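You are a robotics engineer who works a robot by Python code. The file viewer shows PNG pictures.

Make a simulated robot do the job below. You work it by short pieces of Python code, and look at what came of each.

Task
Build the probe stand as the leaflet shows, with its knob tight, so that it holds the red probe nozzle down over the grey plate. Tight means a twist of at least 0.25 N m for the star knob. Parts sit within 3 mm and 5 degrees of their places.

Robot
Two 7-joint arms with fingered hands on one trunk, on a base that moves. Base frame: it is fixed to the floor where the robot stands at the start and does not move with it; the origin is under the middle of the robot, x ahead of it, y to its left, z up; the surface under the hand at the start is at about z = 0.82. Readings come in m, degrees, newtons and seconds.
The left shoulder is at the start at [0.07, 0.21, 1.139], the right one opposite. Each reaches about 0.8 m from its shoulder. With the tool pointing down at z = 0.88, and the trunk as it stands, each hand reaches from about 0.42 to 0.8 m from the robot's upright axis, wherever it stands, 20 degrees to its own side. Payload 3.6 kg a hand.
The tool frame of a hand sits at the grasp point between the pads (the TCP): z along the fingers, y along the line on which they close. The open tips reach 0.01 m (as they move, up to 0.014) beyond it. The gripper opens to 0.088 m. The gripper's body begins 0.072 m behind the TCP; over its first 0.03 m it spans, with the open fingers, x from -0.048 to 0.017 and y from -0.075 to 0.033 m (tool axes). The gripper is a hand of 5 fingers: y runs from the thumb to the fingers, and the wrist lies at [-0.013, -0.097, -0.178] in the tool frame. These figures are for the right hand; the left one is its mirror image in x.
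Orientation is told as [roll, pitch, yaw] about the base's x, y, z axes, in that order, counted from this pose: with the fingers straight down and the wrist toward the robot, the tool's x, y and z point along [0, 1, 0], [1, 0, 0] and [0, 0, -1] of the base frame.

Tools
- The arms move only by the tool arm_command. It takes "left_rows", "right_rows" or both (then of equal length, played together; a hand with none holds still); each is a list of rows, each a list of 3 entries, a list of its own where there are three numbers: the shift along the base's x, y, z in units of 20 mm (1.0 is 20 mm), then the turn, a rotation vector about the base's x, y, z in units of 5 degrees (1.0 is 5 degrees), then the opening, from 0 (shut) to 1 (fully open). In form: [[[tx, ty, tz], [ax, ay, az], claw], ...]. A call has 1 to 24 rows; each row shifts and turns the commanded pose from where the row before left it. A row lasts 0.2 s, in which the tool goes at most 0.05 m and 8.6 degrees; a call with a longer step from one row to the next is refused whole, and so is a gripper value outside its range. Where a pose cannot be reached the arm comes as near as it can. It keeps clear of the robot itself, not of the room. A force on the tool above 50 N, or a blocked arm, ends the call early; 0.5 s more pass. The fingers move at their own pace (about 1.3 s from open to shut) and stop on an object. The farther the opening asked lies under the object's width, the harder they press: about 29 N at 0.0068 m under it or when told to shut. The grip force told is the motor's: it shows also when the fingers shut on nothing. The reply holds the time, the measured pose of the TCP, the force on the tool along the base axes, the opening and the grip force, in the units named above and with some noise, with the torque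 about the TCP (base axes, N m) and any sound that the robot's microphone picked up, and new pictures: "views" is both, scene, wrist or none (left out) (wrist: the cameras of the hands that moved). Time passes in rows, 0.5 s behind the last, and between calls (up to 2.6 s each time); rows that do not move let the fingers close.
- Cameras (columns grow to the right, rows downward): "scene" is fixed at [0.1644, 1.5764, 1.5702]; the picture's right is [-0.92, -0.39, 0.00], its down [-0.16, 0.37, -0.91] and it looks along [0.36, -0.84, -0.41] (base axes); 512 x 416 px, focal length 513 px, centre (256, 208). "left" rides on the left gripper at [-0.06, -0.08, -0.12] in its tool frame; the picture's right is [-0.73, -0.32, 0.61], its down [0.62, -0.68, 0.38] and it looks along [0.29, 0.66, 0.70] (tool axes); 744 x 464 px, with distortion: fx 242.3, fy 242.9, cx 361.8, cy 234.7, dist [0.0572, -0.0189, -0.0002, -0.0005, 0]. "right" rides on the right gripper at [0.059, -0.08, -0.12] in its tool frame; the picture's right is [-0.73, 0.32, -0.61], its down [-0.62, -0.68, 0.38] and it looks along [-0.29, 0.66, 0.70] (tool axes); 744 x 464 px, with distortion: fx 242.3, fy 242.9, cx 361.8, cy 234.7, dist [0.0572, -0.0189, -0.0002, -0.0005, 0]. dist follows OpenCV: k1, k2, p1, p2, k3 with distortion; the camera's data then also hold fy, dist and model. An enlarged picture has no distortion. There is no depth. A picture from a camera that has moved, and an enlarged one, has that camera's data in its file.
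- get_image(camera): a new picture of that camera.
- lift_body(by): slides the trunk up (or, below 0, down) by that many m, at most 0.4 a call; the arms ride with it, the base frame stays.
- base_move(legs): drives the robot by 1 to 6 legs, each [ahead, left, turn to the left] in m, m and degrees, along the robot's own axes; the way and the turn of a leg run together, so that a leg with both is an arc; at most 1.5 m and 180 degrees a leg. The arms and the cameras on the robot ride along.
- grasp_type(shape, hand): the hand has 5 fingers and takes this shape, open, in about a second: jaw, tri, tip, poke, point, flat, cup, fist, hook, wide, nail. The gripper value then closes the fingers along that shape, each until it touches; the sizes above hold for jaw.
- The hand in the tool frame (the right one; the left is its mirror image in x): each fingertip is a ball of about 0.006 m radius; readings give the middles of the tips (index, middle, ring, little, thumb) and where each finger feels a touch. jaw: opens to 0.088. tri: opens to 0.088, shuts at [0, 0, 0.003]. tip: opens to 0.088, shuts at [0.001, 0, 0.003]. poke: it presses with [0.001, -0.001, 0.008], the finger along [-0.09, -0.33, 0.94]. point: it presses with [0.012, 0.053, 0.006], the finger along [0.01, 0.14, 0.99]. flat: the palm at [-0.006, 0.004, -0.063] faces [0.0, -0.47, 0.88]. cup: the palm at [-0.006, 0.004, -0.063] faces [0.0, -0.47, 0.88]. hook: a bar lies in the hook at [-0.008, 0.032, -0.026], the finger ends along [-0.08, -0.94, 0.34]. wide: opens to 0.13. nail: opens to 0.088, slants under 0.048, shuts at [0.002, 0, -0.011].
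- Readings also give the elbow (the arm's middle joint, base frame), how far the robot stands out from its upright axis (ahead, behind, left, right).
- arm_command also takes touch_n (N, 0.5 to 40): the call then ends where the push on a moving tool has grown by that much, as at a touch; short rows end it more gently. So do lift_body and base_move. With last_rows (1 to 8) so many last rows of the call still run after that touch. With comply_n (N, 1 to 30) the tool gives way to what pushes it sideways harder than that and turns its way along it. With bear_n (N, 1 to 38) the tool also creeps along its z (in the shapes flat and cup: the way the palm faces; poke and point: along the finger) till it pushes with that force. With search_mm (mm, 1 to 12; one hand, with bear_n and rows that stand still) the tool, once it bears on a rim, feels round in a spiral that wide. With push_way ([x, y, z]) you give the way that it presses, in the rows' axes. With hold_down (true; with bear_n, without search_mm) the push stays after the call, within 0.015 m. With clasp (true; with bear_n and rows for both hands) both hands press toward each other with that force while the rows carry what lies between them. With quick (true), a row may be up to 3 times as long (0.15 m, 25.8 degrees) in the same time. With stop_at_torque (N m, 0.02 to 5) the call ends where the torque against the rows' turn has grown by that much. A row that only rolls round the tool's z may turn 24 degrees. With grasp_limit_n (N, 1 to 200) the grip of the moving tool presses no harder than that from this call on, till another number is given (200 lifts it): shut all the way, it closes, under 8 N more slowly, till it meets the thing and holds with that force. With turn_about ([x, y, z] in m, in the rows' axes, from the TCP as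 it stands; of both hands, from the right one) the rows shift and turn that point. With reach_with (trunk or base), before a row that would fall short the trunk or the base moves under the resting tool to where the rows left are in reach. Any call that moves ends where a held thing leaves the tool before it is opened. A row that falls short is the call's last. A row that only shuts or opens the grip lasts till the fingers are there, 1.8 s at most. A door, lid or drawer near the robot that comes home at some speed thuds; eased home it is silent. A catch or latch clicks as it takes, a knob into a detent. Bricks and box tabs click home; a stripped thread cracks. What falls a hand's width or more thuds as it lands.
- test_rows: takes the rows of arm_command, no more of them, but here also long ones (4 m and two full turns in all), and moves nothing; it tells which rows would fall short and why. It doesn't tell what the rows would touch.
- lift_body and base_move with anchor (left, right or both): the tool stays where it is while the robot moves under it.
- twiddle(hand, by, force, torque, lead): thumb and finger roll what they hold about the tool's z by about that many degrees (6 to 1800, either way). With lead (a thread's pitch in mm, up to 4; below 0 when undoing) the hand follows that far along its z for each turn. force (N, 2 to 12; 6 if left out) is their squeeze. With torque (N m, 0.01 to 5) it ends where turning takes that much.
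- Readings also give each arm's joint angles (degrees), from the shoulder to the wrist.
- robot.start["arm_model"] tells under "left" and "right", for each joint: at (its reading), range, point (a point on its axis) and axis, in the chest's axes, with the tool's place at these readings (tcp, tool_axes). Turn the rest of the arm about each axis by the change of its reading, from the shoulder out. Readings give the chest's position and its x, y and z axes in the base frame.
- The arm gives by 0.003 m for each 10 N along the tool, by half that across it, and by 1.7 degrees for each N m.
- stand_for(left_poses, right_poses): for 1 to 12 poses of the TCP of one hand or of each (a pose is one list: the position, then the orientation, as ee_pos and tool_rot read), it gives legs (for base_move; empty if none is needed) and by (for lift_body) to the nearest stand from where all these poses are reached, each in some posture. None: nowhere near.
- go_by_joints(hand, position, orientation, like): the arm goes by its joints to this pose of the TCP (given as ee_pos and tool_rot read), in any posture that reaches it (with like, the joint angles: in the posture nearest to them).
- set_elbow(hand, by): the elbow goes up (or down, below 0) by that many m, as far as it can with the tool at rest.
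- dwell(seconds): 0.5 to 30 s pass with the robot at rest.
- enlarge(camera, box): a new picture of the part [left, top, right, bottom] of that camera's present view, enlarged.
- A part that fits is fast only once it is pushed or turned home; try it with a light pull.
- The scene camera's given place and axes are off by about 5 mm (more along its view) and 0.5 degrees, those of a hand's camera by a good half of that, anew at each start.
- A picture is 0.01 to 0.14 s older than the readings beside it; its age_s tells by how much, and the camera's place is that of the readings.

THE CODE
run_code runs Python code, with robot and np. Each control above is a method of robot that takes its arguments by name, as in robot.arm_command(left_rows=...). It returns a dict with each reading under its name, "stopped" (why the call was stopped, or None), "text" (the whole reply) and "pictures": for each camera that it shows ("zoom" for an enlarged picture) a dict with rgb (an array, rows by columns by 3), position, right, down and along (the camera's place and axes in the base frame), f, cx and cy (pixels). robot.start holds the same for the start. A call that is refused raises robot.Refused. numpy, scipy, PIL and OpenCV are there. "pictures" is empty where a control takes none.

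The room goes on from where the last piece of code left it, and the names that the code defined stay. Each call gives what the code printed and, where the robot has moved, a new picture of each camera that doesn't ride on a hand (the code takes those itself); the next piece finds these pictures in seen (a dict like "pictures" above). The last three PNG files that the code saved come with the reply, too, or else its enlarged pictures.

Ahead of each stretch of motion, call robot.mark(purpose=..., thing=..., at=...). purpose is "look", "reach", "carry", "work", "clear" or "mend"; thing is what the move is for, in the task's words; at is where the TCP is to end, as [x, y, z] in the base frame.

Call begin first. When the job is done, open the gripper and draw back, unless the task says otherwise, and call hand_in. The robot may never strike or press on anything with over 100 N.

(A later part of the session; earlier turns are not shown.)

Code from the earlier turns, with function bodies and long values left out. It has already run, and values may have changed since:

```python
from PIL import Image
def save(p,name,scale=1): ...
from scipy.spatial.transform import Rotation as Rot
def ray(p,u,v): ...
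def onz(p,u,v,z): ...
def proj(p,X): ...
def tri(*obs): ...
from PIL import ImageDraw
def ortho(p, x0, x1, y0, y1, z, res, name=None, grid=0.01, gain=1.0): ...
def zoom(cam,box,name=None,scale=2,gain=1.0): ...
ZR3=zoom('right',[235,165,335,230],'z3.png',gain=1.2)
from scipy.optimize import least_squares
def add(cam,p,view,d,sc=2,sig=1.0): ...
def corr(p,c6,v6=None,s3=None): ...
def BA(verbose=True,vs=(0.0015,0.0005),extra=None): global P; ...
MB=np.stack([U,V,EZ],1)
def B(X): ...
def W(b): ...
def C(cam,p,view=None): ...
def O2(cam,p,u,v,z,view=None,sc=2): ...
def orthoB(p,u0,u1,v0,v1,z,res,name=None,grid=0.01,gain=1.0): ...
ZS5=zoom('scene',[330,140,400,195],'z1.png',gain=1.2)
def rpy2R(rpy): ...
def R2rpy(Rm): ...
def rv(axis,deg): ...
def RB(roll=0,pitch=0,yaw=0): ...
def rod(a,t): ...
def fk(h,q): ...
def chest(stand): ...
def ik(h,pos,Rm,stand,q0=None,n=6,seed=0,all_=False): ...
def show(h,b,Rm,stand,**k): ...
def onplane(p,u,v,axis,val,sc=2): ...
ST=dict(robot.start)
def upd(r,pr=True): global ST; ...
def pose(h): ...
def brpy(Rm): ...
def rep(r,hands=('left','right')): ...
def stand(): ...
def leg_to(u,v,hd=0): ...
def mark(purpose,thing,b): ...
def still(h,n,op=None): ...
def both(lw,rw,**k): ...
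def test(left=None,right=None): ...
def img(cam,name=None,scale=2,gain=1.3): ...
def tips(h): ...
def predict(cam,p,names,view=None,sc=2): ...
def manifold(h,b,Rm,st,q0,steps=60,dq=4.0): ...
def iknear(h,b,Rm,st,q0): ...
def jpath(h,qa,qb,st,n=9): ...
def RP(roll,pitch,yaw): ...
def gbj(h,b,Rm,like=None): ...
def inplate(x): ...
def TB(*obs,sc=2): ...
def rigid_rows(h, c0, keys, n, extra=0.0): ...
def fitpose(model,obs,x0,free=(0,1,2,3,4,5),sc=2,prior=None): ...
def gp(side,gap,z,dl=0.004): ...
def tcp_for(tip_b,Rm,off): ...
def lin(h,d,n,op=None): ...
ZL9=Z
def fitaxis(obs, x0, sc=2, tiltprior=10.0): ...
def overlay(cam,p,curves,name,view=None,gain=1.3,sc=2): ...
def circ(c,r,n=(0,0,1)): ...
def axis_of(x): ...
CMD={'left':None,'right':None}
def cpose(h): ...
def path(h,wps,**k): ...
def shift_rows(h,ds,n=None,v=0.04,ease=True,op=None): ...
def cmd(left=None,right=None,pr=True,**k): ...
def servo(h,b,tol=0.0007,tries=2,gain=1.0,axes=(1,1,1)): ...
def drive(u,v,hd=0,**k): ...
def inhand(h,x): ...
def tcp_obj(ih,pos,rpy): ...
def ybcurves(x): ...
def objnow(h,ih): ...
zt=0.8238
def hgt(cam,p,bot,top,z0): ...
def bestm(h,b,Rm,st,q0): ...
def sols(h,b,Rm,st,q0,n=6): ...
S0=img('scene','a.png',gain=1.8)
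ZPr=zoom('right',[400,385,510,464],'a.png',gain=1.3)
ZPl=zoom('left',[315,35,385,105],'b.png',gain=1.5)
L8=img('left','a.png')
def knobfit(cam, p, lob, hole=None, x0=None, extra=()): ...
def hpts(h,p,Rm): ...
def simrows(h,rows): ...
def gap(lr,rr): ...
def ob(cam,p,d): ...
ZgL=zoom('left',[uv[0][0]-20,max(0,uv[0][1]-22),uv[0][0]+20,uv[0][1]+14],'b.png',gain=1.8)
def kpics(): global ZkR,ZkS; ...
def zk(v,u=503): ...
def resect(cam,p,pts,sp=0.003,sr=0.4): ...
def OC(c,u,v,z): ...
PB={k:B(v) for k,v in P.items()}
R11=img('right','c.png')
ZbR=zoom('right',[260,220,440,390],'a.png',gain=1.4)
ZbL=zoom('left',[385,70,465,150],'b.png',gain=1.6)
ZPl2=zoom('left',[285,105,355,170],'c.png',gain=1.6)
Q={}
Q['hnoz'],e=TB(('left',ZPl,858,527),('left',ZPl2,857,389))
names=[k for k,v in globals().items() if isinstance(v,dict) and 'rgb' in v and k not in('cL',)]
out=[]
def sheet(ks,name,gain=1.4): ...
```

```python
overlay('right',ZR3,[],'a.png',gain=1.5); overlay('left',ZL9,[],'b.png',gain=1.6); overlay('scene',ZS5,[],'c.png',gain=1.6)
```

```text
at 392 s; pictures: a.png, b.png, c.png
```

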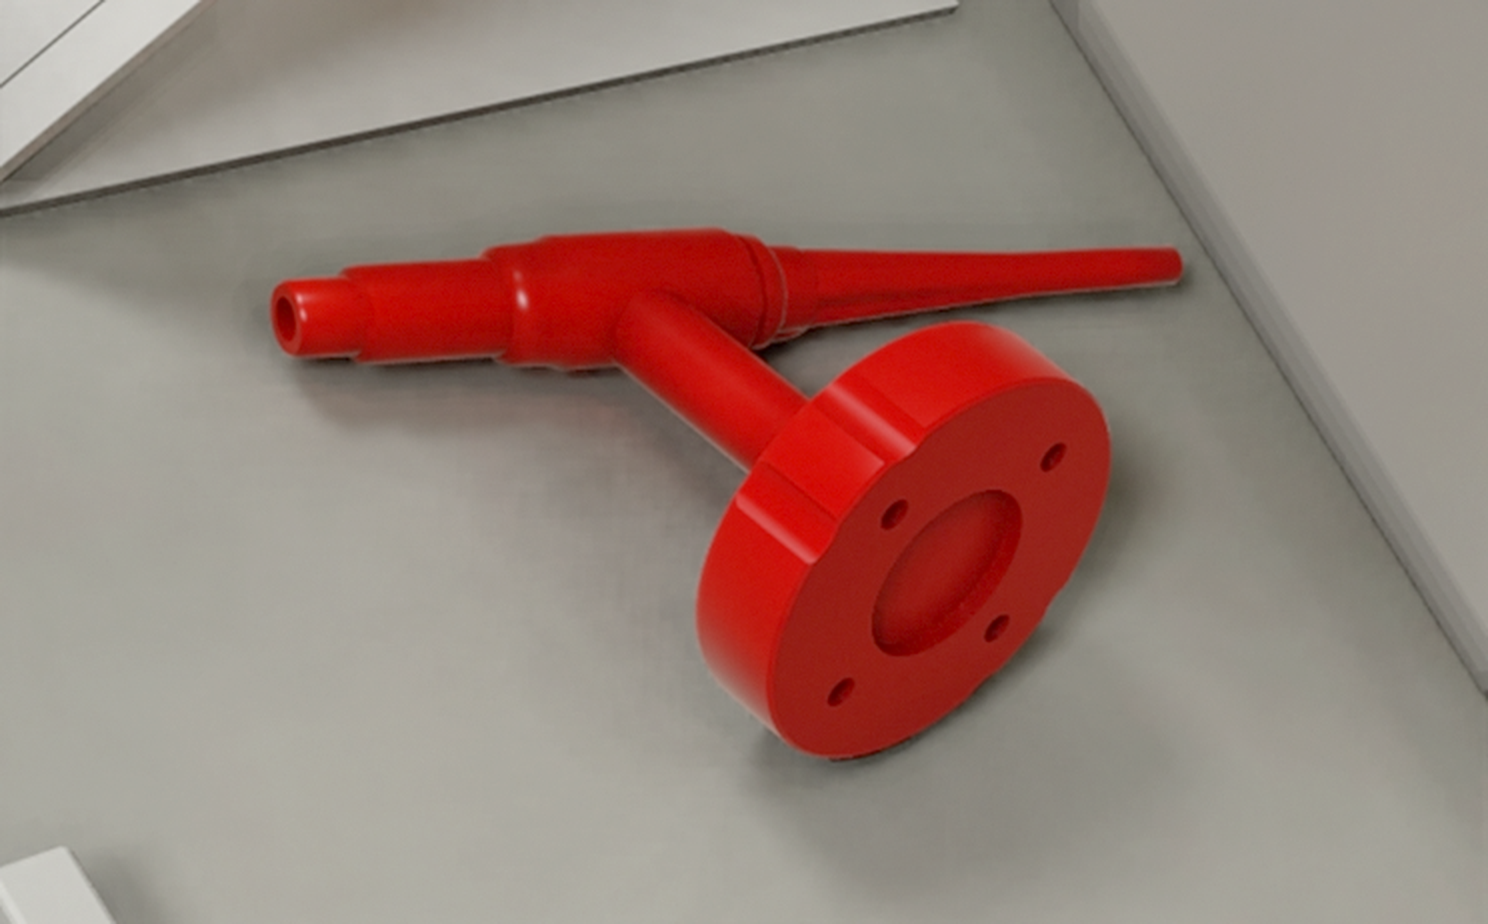

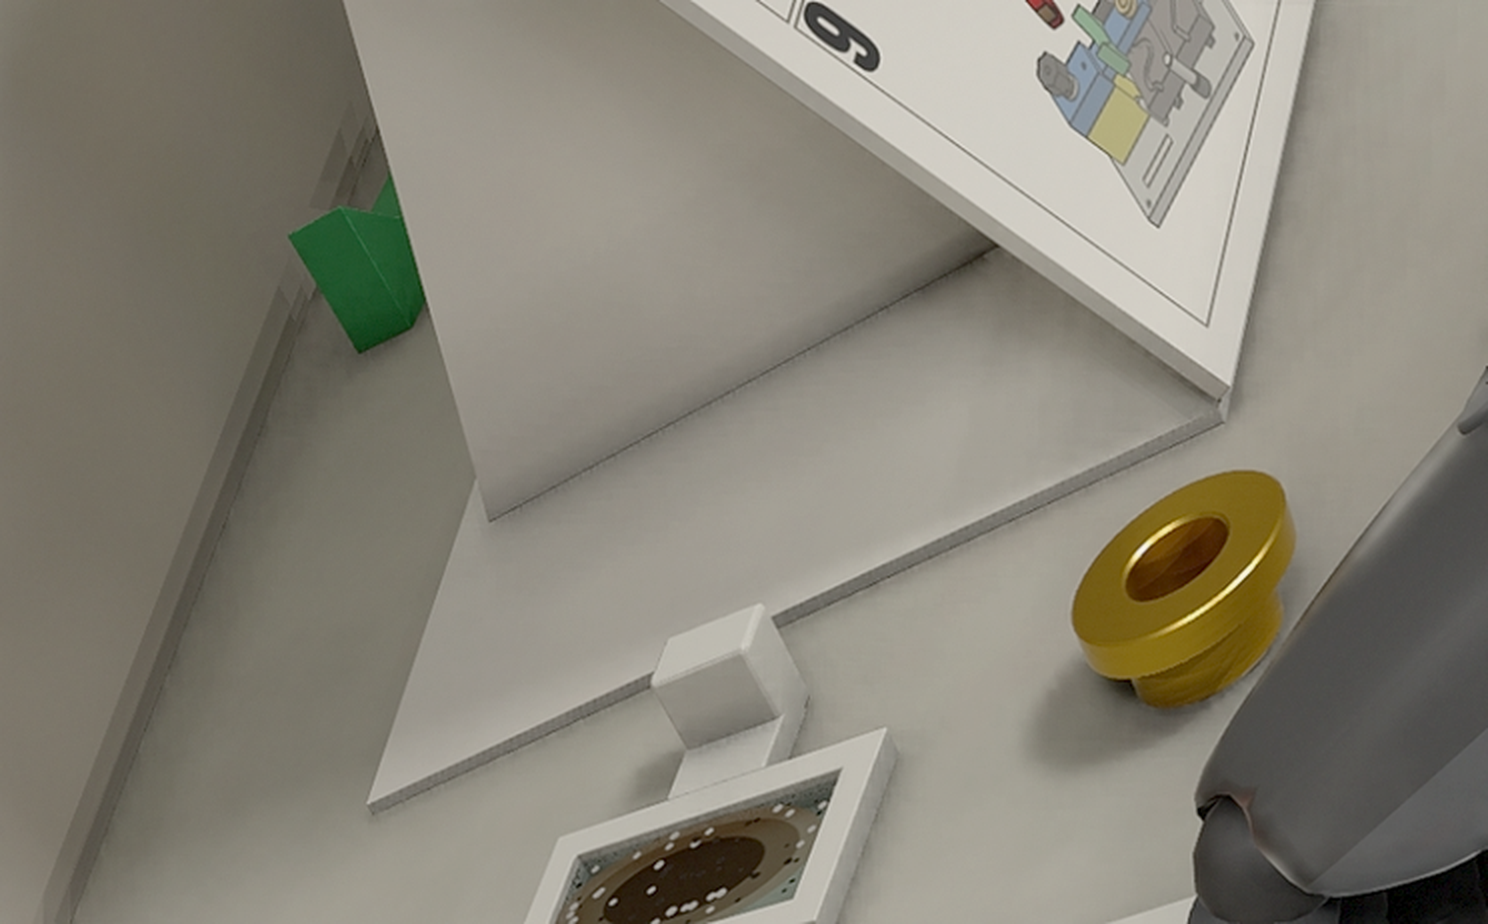

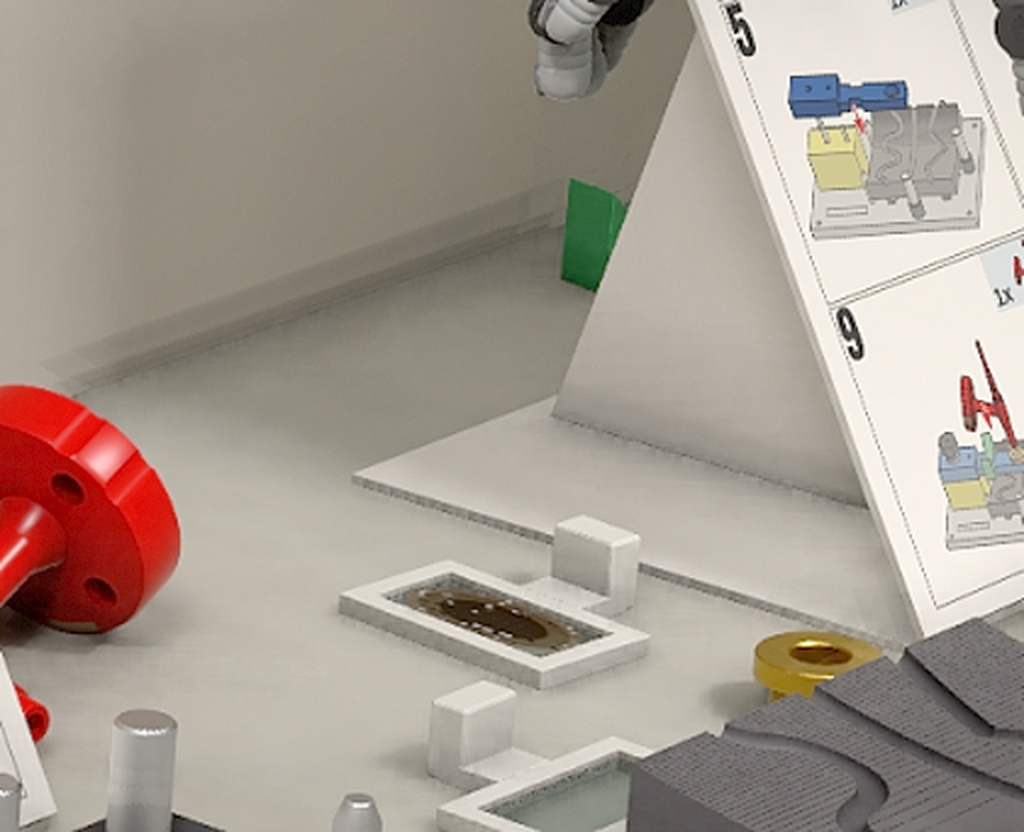

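```python
def pmodel(s):
    L,Af,D1,T,Rf,rh=s; k=rh/np.sqrt(2)   # model axes: x=a, y=d, z=n
    M={'nozzle':[0,0,0],'tail':[L,0,0],'ci':[Af,D1,0],'cb':[Af,D1+T,0]}
    for f,dd in(('i',D1),('b',D1+T)):
        M[f+'top']=[Af-k,dd,-k];M[f+'tail']=[Af+k,dd,-k];M[f+'noz']=[Af-k,dd,k];M[f+'far']=[Af+k,dd,k]
    return {k_:np.array(v,float) for k_,v in M.items()}
def pres(x,s,pts,rims):
    Rm=Rot.from_rotvec(x[3:]).as_matrix(); M=pmodel(s); out=[]; L,Af,D1,T,Rf,rh=s; an=np.linspace(0,2*np.pi,400)
    for c,k,u,v in pts:
        o,d=ray(c,u/2,v/2); out+=list(np.cross(d,W(x[:3]+Rm@M[k])-o)*1000)
    for c,f,uvs in rims:
        X=(x[:3]+np.c_[Af+Rf*np.cos(an),np.full(400,D1+(T if f=='b' else 0)),Rf*np.sin(an)]@Rm.T)@MB.T
        for u,v in uvs:
            o,d=ray(c,u/2,v/2); out.append(np.linalg.norm(np.cross(d,X-o),axis=1).min()*1000)
    return np.array(out)
c3,cr,cl,cl2,cs=C('right',ZR3),C('right',ZPr),C('left',ZPl),C('left',ZPl2),C('scene',ZS5)
pts=[(c3,'nozzle',287,318),(c3,'tail',1178,264),(c3,'btop',895,513),(c3,'btail',1053,457),(c3,'bnoz',841,691),(c3,'bfar',997,627),(c3,'cb',947,572),
(cr,'nozzle',280,415),(cr,'tail',903,312),(cr,'itop',866,834),(cr,'itail',950,706),
(cl,'nozzle',917,775),(cl,'itop',727,398),(cl,'itail',578,488),(cl,'inoz',858,527),
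(cl2,'nozzle',999,651),(cl2,'itop',693,321),(cl2,'itail',561,436),(cl2,'inoz',857,389),(cs,'itop',67,489),(cs,'inoz',100,590)]
rims=[(c3,'b',[(1110,450),(1060,378),(975,405),(800,600),(768,700),(830,756),(960,705),(1085,550)]),(c3,'i',[(698,610),(720,530),(860,360),(950,321)]),(cl2,'i',[(497,420),(560,320),(800,277),(900,330),(560,510),(660,531)])]
a0=np.array([0.98,-0.2,0]);d0=np.array([-0.19,-0.92,0.35]); d0-=a0*(a0@d0); a0/=np.linalg.norm(a0);d0/=np.linalg.norm(d0)
y0=np.r_[0.66,0.054,0.834,Rot.from_matrix(np.c_[a0,d0,np.cross(a0,d0)]).as_rotvec(),0.165,0.07,0.057,0.018,0.033,0.025]
s=least_squares(lambda y:pres(y[:6],y[6:],pts,rims),y0,x_scale=[.001]*3+[.01]*3+[.001]*6)
PX,PS=s.x[:6],s.x[6:]; PR0=Rot.from_rotvec(PX[3:]).as_matrix(); print(np.round(PX[:3],4),np.round(PS,4),np.sqrt(np.mean(s.fun**2))); print('a,d,n',np.round(PR0.T,3))
PM=pmodel(PS); print({k:np.round(PX[:3]+PR0@v,4).tolist() for k,v in PM.items()})
def pcurves(p,Rm,prof=None):
    L,Af,D1,T,Rf,rh=PS; cv=[(circ(p+Rm@[Af,D1,0],Rf,Rm[:,1]),(0,255,0)),(circ(p+Rm@[Af,D1+T,0],Rf,Rm[:,1]),(0,255,255))]
    for a,r in (prof or []): cv.append((circ(p+Rm@[a,0,0],r,Rm[:,0]),(255,255,0)))
    cv.append((np.linspace(p,p+Rm@[L,0,0],5),(0,255,0))); return cv
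PROF=[(0,.0065),(0.01,.008),(0.032,.008),(0.034,.0105),(0.07,.0115),(0.085,.008),(0.13,.0045),(PS[0],.004)]
overlay('right',ZR3,pcurves(PX[:3],PR0,PROF),'a.png',gain=1.5); overlay('right',ZPr,pcurves(PX[:3],PR0,PROF),'b.png',gain=1.5)
print('wall',[np.round(O2('left',ZL9,*uv,zt),4) for uv in[(70,920),(200,575),(300,325)]],np.round(O2('right',ZR3,1480,690,zt),4),np.round(O2('right',ZR3,1055,5,zt),4))
print('brace foot',O2('left',ZL9,490,520,zt+0.003),O2('left',ZL9,995,247,zt+0.003),'sheet',O2('left',ZL9,372,812,zt),O2('left',ZL9,1224,420,zt))
bf=O2('left',ZL9,490,520,zt+0.003)
for cam,p,uv in(('scene',ZS5,(697,33)),('left',ZL9,(346,0))):
    o,d=ray(C(cam,p),uv[0]/2,uv[1]/2);o=B(o);d=B(d); print('brace edge',np.round(o+d*(bf[1]-o[1])/d[1],4))
print('green',TB(('left',ZL9,289,235),('left',ZgL,575,489),('scene',ZS5,570,179)),TB(('left',ZL9,342,207),('left',ZgL,684,436),('scene',ZS5,612,193)))
print('green feet',[np.round(O2('left',ZL9,*uv,zt),4) for uv in[(359,352),(412,327)]],np.round(O2('scene',ZS5,562,279,zt),4))
```

```text
[0.6597 0.0517 0.8356] [0.1769 0.0659 0.0615 0.0145 0.0357 0.0251] 2.368231049368965
a,d,n [[ 0.988 -0.136 -0.07 ]
 [-0.095 -0.905  0.414]
 [-0.12  -0.402 -0.908]]
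{'nozzle': [0.6597, 0.0517, 0.8356], 'tail': [0.8345, 0.0276, 0.8231], 'ci': [0.7189, -0.013, 0.8563], 'cb': [0.7175, -0.0261, 0.8623], 'itop': [0.7035, -0.0034, 0.8737], 'itail': [0.7386, -0.0083, 0.8712], 'inoz': [0.6993, -0.0177, 0.8415], 'ifar': [0.7343, -0.0225, 0.839], 'btop': [0.7021, -0.0165, 0.8797], 'btail': [0.7372, -0.0214, 0.8772], 'bnoz': [0.6979, -0.0308, 0.8475], 'bfar': [0.7329, -0.0356, 0.845]}
wall [array([ 0.8412, -0.1933,  0.8238]), array([ 0.8431, -0.3165,  0.8238]), array([ 0.8417, -0.4126,  0.8238])] [ 0.8394 -0.0716  0.8238] [0.8404 0.0833 0.8238]
brace foot [ 0.7276 -0.2648  0.8268] [ 0.6037 -0.2663  0.8268] sheet [ 0.7371 -0.1821  0.8238] [ 0.546  -0.1845  0.8238]
brace edge [ 0.69   -0.2648  0.9497]
brace edge [ 0.6973 -0.2648  0.928 ]
green (array([ 0.8197, -0.3952,  0.8497]), [1.1, 2.0, 2.3]) (array([ 0.7996, -0.3902,  0.8503]), [1.2, 1.6, 1.7])
green feet [array([ 0.8087, -0.3795,  0.8238]), array([ 0.7893, -0.3757,  0.8238])] [ 0.8028 -0.3723  0.8238]
at 392 s; pictures: a.png, b.png
```

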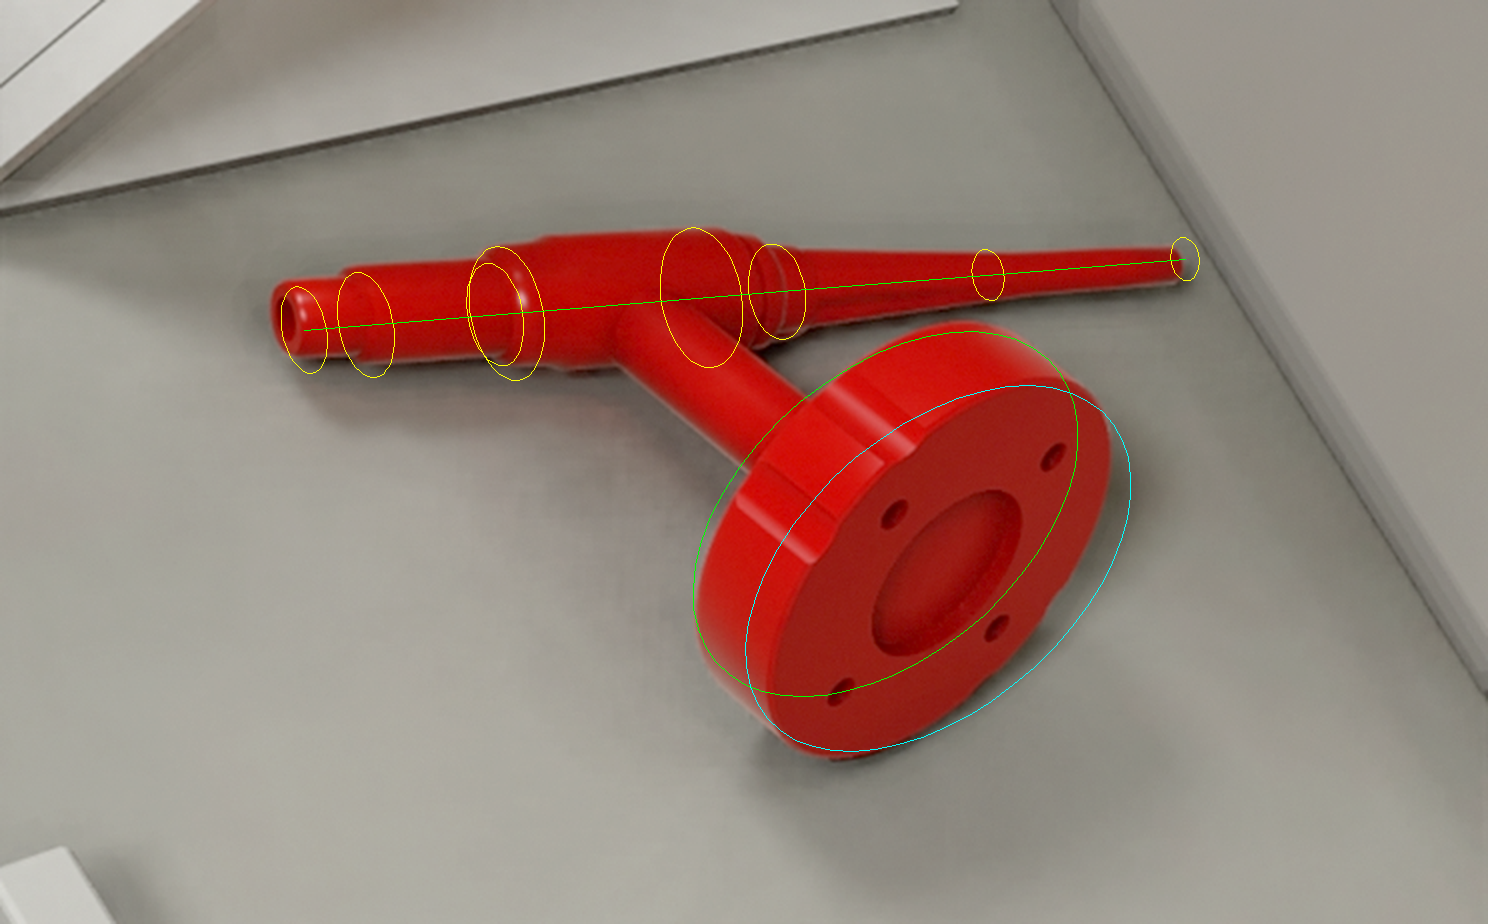

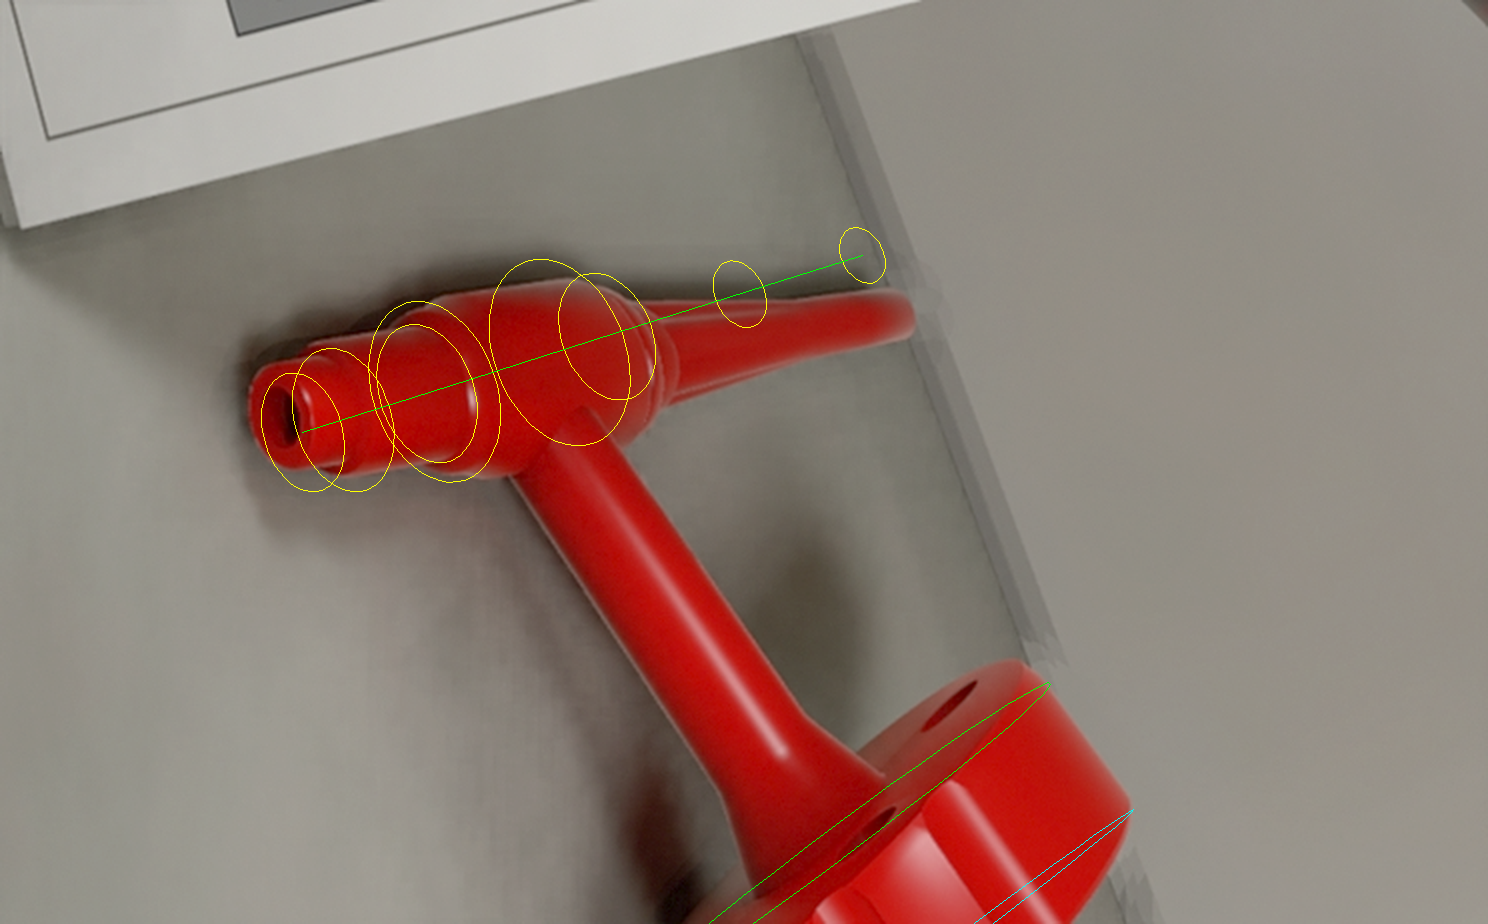

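```python
def pmodel(s):
    L,Af,D1,T,Rf,rh,ph=s; k=rh/np.sqrt(2); f=np.array([np.sin(ph),np.cos(ph),0]); g=np.array([np.cos(ph),-np.sin(ph),0]); n=np.array([0,0,1.]); ci=np.array([Af,D1,0])
    M={'nozzle':np.zeros(3),'tail':np.array([L,0,0]),'ci':ci,'cb':ci+T*f,'f':f,'g':g}
    for q,c in(('i',ci),('b',ci+T*f)):
        M[q+'top']=c-k*g-k*n;M[q+'tail']=c+k*g-k*n;M[q+'noz']=c-k*g+k*n;M[q+'far']=c+k*g+k*n
    return M
def pres(x,s,pts,rims):
    Rm=Rot.from_rotvec(x[3:]).as_matrix(); M=pmodel(s); out=[]; Rf=s[4]; an=np.linspace(0,2*np.pi,500)
    for c,k,u,v in pts:
        o,d=ray(c,u/2,v/2); out+=list(np.cross(d,W(x[:3]+Rm@(M[k] if isinstance(k,str) else np.array(k)))-o)*1000)
    for c,f,uvs in rims:
        X=(x[:3]+(M['c'+f]+Rf*(np.outer(np.cos(an),M['g'])+np.outer(np.sin(an),[0,0,1])))@Rm.T)@MB.T
        for u,v in uvs:
            o,d=ray(c,u/2,v/2); out.append(np.linalg.norm(np.cross(d,X-o),axis=1).min()*1000)
    return np.array(out)
s=least_squares(lambda y:pres(y[:6],y[6:],pts,rims),np.r_[y0,0.2],x_scale=[.001]*3+[.01]*3+[.001]*6+[.01])
PX,PS=s.x[:6],s.x[6:]; PR0=Rot.from_rotvec(PX[3:]).as_matrix(); print(np.round(PX[:3],4),np.round(PS,4),'phi',np.degrees(PS[6]),np.sqrt(np.mean(s.fun**2))); print('a,d,n',np.round(PR0.T,3))
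PM=pmodel(PS); print({k:np.round(PX[:3]+PR0@v,4).tolist() for k,v in PM.items() if k not in'fg'}, np.round(PR0@PM['f'],3),np.round(PR0@PM['g'],3))
def pcurves(p,Rm,prof=None):
    cv=[(circ(p+Rm@PM['ci'],PS[4],Rm@PM['f']),(0,255,0)),(circ(p+Rm@PM['cb'],PS[4],Rm@PM['f']),(0,255,255))]
    for a,r in (prof or []): cv.append((circ(p+Rm@[a,0,0],r,Rm[:,0]),(255,255,0)))
    cv.append((np.linspace(p,p+Rm@PM['tail'],5),(0,255,0))); cv.append((np.linspace(p+Rm@PM['cb'],p+Rm@(PM['cb']-0.08*PM['f']),5),(0,255,0))); return cv
PROF=[(0,.0057),(0.011,.0075),(0.035,.0095),(0.045,.011),(0.072,.011),(0.085,.008),(0.13,.004),(PS[0],.0035)]
overlay('right',ZR3,pcurves(PX[:3],PR0,PROF),'a.png',gain=1.5); overlay('right',ZPr,pcurves(PX[:3],PR0,PROF),'b.png',gain=1.5)
print('skirting',[np.round(O2('left',L8,*uv,0.0),3) for uv in[(841,752),(810,926)]],'top',[np.round(O2('left',L8,*uv,z),3) for z in(0.07,0.1) for uv in[(820,740),(779,926)]])
print('scene skirting',[np.round(O2('scene',S0,*uv,0.0),3) for uv in[(400,828),(740,605),(830,545)]])
```

```text
[0.6596 0.0546 0.8348] [0.1649 0.0693 0.057  0.0164 0.0363 0.0251 0.2617] phi 14.992923834965218 0.690403500219208
a,d,n [[ 0.98  -0.197 -0.001]
 [-0.181 -0.907  0.381]
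 [-0.076 -0.373 -0.925]]
{'nozzle': [0.6596, 0.0546, 0.8348], 'tail': [0.8213, 0.0222, 0.8346], 'ci': [0.7173, -0.0107, 0.8565], 'cb': [0.7186, -0.0259, 0.8625], 'itop': [0.701, -0.0049, 0.8747], 'itail': [0.7363, -0.0033, 0.8711], 'inoz': [0.6983, -0.0181, 0.8418], 'ifar': [0.7336, -0.0165, 0.8383], 'btop': [0.7023, -0.0201, 0.8807], 'btail': [0.7376, -0.0185, 0.8772], 'bnoz': [0.6996, -0.0334, 0.8478], 'bfar': [0.7349, -0.0318, 0.8443]} [ 0.079 -0.927  0.368] [ 0.994  0.045 -0.1  ]
skirting [array([0.834, 1.232, 0.   ]), array([0.828, 1.502, 0.   ])] top [array([0.856, 1.224, 0.07 ]), array([0.858, 1.505, 0.07 ]), array([0.846, 1.223, 0.1  ]), array([0.847, 1.495, 0.1  ])]
scene skirting [array([0.776, 0.645, 0.   ]), array([ 0.783, -0.479,  0.   ]), array([ 0.79 , -0.923,  0.   ])]
at 392 s; pictures: a.png, b.png
```

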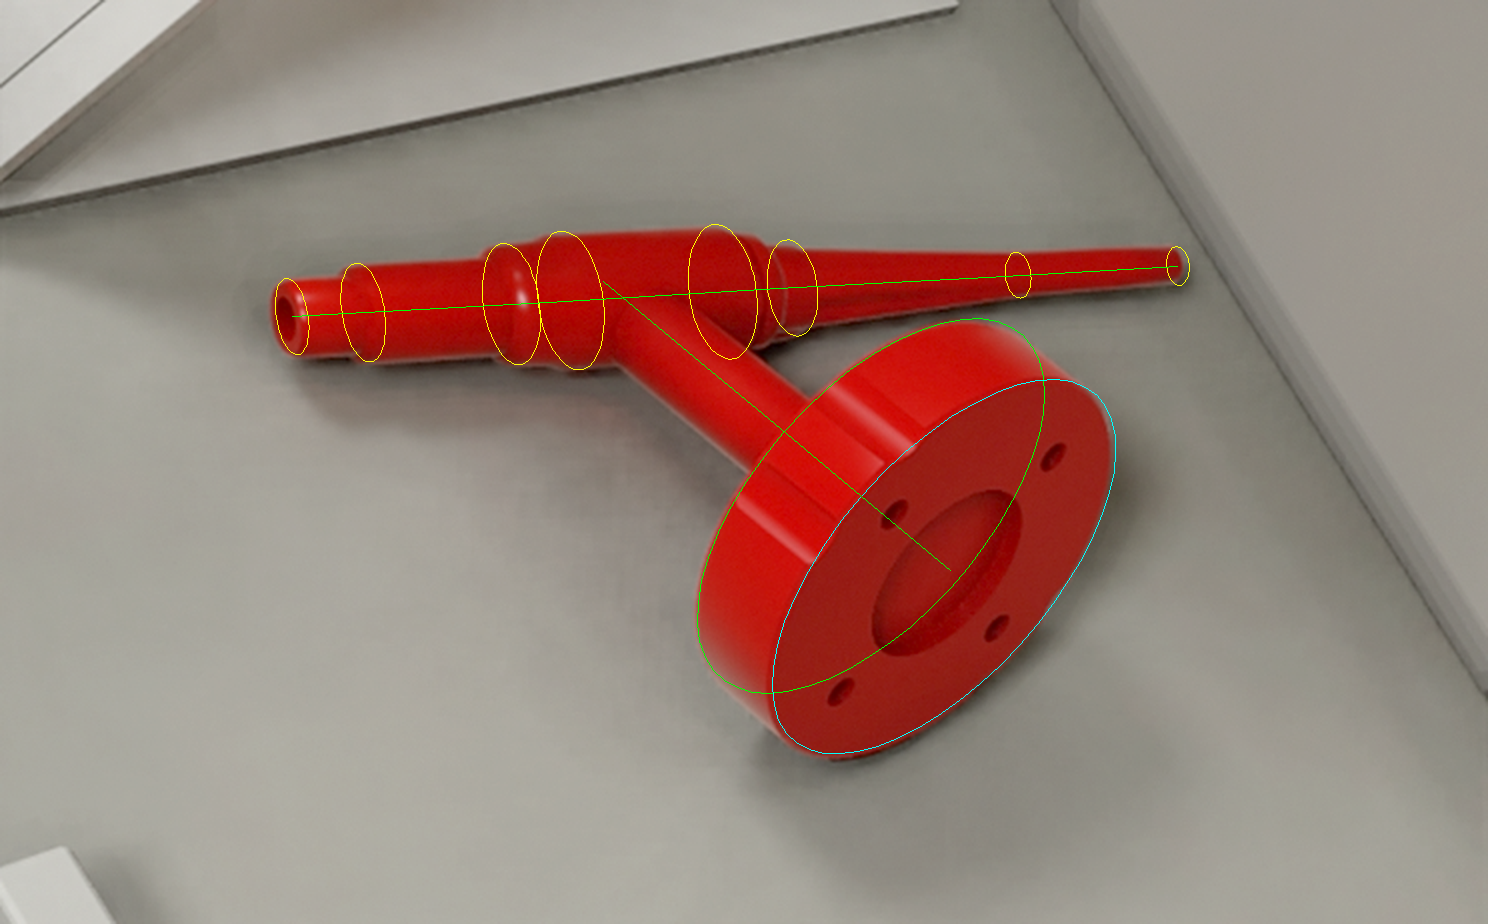

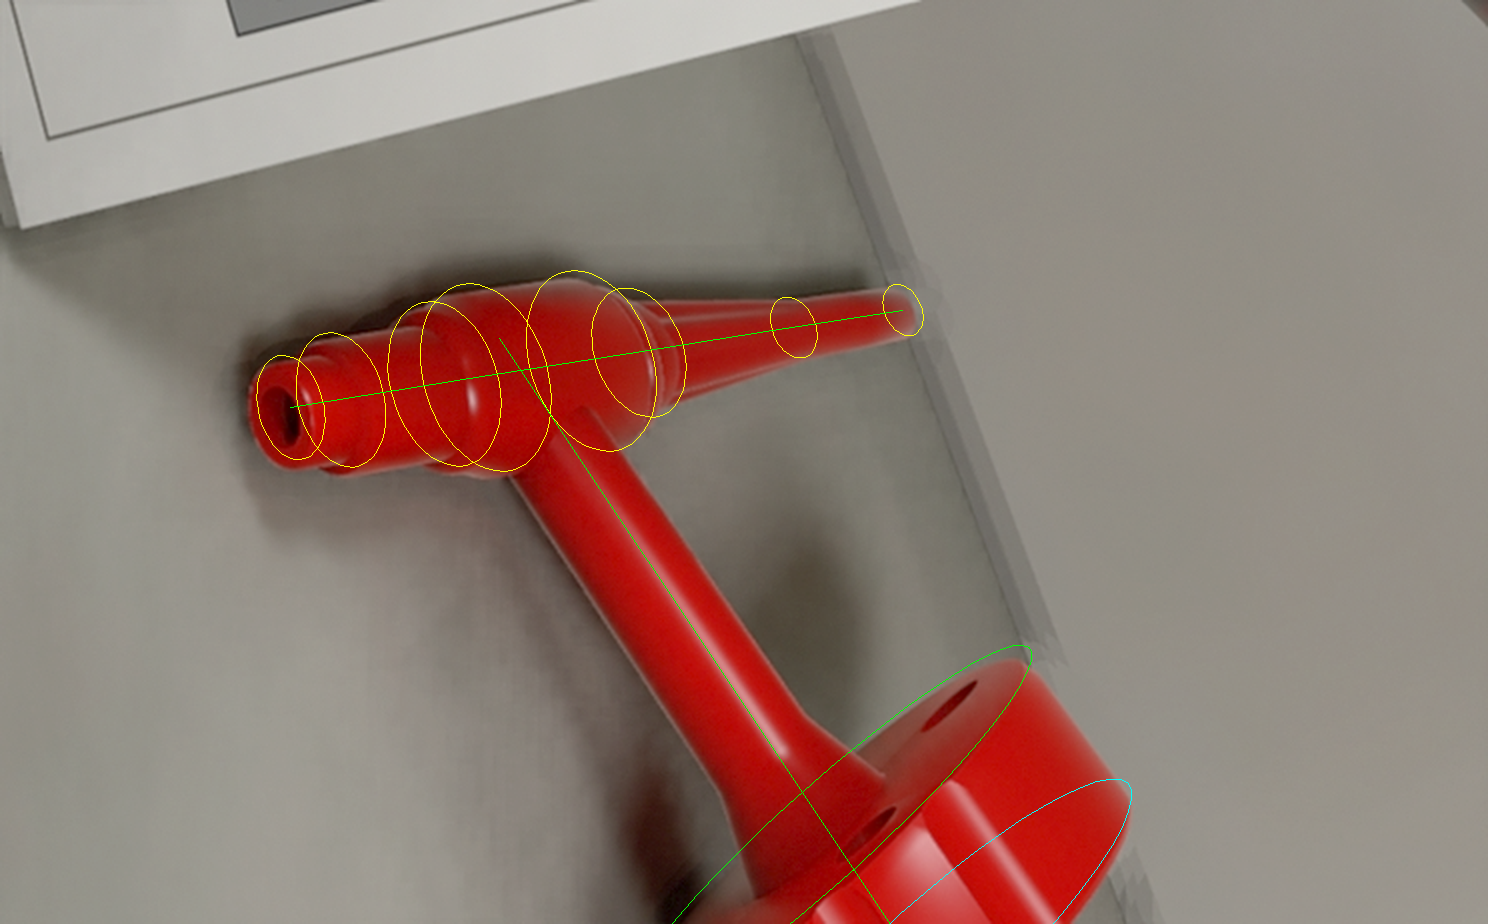

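```python
def armsph(h,q,st,shape='tri',op=0.08):
    cp,cR=chest(st); x,Rx,pp,aa=fk(h,q); p=cp+cR@x; Rt=cR@Rx; pp=cp+pp@cR.T; aa=aa@cR.T
    return handsph(h,p,Rt,shape,op)+[(pp[5]+s*0.017*aa[5],0.042,'wrist') for s in(-1,0,1)]+[(pp[5]+(pp[3]-pp[5])*t,0.043,'fore') for t in np.linspace(0.15,0.85,8)]+[(pp[3]+s*0.02*aa[3],0.052,'elbow') for s in(-1,1)]+[(pp[3]+(pp[1]-pp[3])*t,0.055,'upper') for t in np.linspace(0.2,0.9,5)]
def handsph(h,p,Rt,shape='tri',op=0.08):
    s=1 if h=='right' else -1; y=op/2+0.005; S=[]
    def a(x_,y_,z_,r,n): S.append((p+Rt@np.array([s*x_,y_,z_]),r,n))
    a(0,-y,0.002,0.007,'tip');a(0,-y-0.003,-0.015,0.009,'thumb');a(0,-y*0.5-0.024,-0.035,0.010,'thumb');a(-0.002,-0.04,-0.06,0.016,'thumb');a(-0.008,-0.04,-0.085,0.022,'palm')
    xs={'tri':[0.007,-0.007],'tip':[0.001],'jaw':[0.005,-0.009,-0.023,-0.036]}[shape]
    for x_ in xs:
        dz=-0.013 if x_<-0.03 else 0
        a(x_,y,0.003+dz,0.007,'tip');a(x_,y*0.8+0.015,-0.012+dz,0.008,'fing');a(x_,y*0.5+0.028,-0.028+dz,0.008,'fing');a(x_,y*0.25+0.028,-0.046+dz*0.5,0.009,'fing')
    for x_ in [-0.009,-0.023,-0.036][len(xs)-1:]:
        a(x_,-0.005,-0.046,0.008,'curl');a(x_,0.002,-0.032+(x_+0.009)*0.4,0.008,'curl');a(x_,0.02,-0.033+(x_+0.009)*0.4,0.009,'curl');a(x_,0.024,-0.05,0.009,'curl')
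    for x_ in(0.004,-0.014,-0.032): a(x_,0.021,-0.066,0.015,'knuck');a(x_,0.0,-0.082,0.017,'palm');a(x_,-0.022,-0.098,0.018,'palm')
    a(-0.012,-0.055,-0.125,0.037,'flange');a(-0.012,-0.075,-0.15,0.036,'flange')
    a(0.0625,-0.088,-0.128,0.030,'cam');a(0.03,-0.075,-0.13,0.02,'cam')
    return S
def sphcurves(S,c): return [(circ(B(p),r,B(p-np.array(c['position']))),(0,255,0)) for p,r,n in S]
qL=np.array(ST['left_joint angles']);qR=np.array(ST['right_joint angles'])
SA=armsph('left',qL,stand(),'tip',0.055)+armsph('right',qR,stand(),'tri',0.045)
Zs=zoom('scene',[280,100,470,240]); overlay('scene',Zs,sphcurves(SA,C('scene',Zs)),'a.png',gain=1.8)
Zl=zoom('left',[330,0,560,150]); overlay('left',Zl,sphcurves(armsph('right',qR,stand(),'tri',0.045)[:-10],C('left',Zl)),'b.png',gain=1.8)
Zr=img('right','c.png')
```

```text
at 392 s; pictures: a.png, b.png, c.png
```

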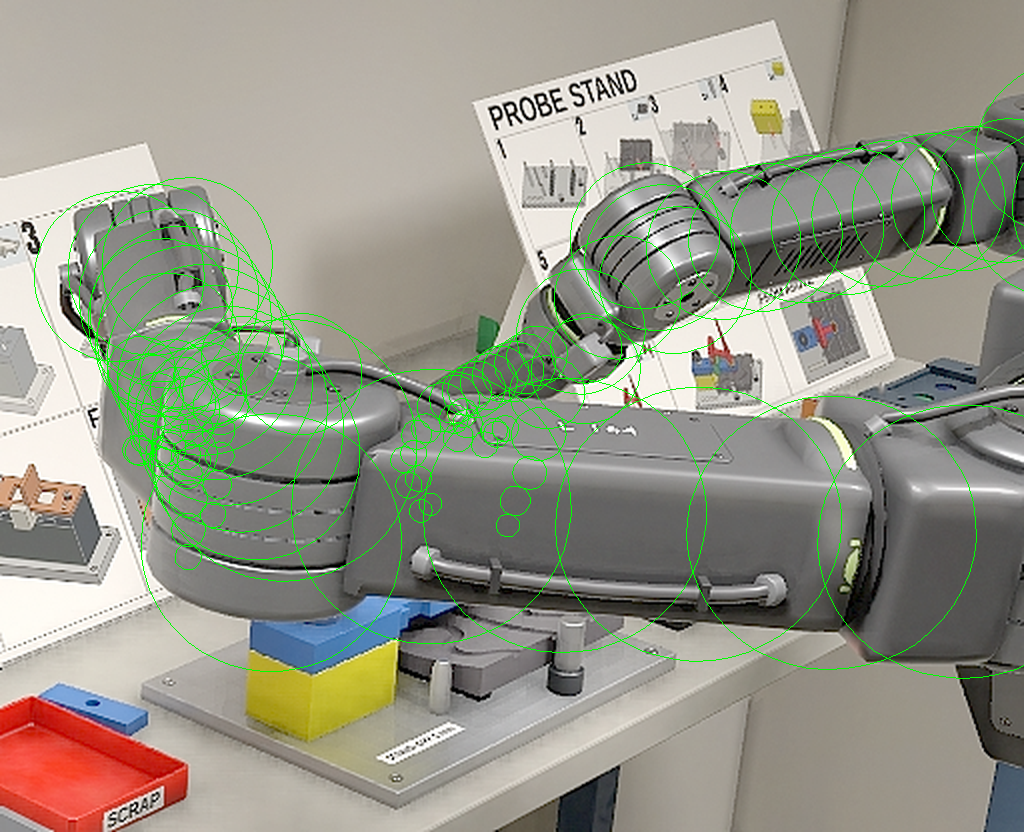

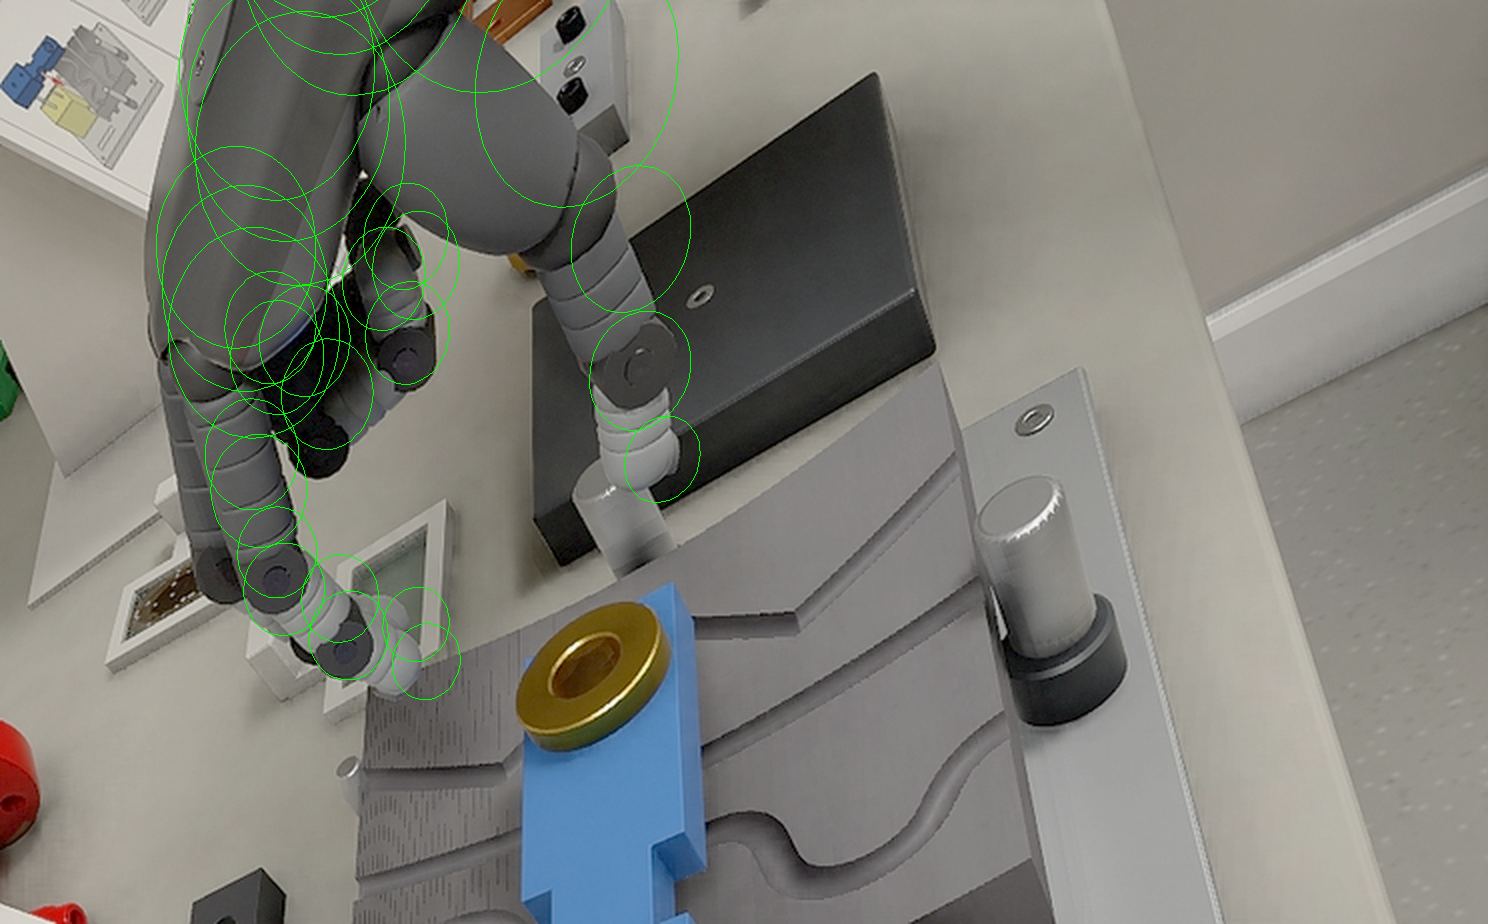

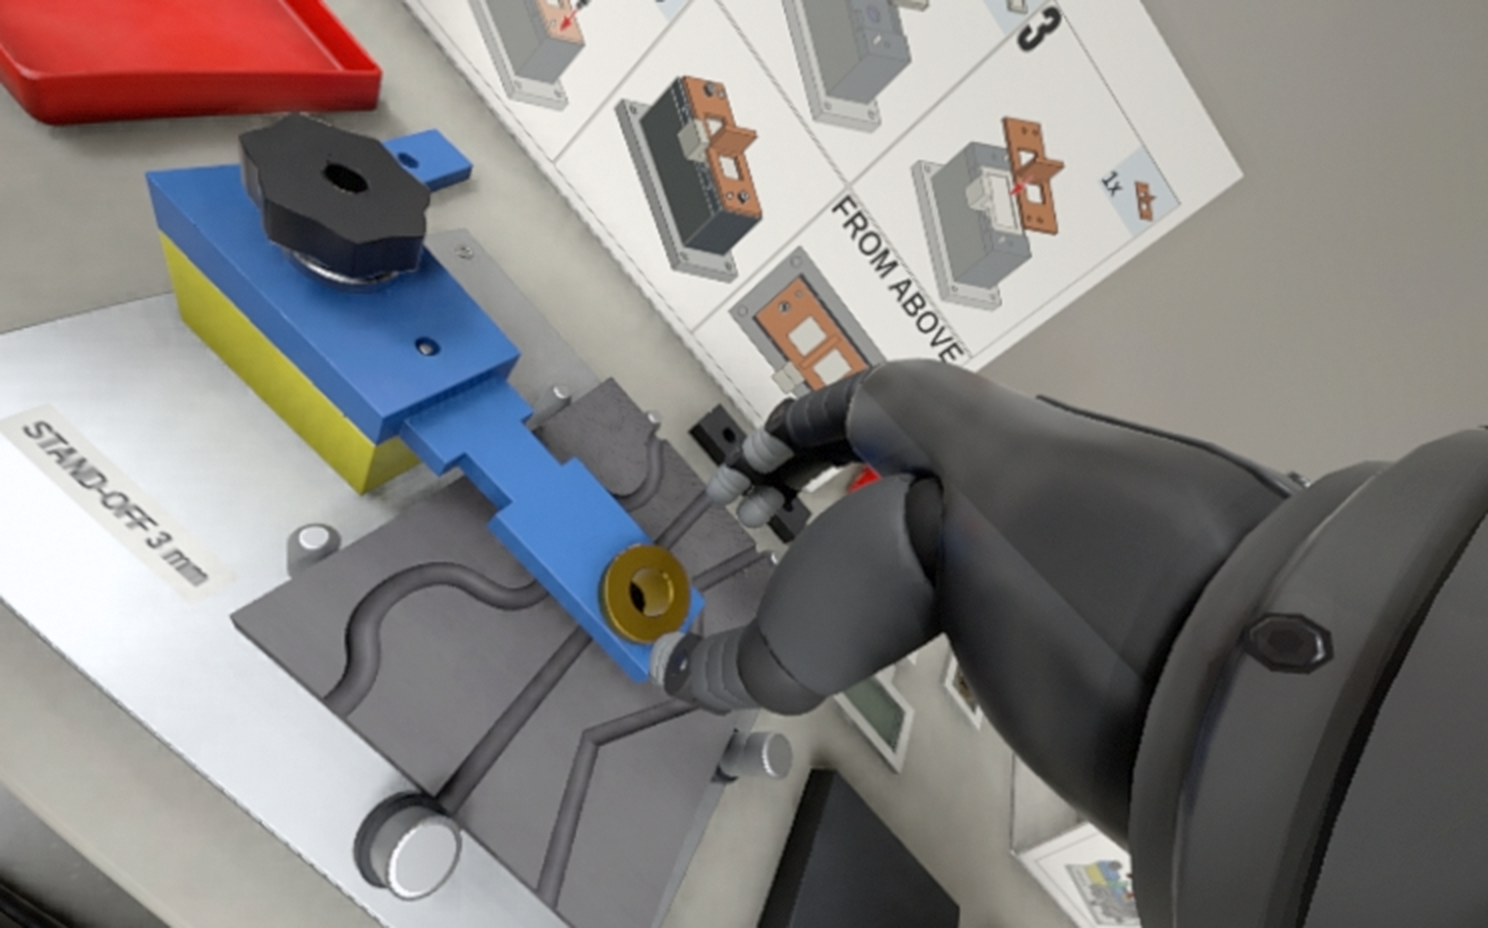

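```python
import inspect, time
ps=img('scene','s.png',2,1.0)
pl=img('left','l.png',2,1.0)
pr_=img('right','r.png',2,1.0)
```

```text
at 392 s; pictures: s.png, l.png, r.png
```

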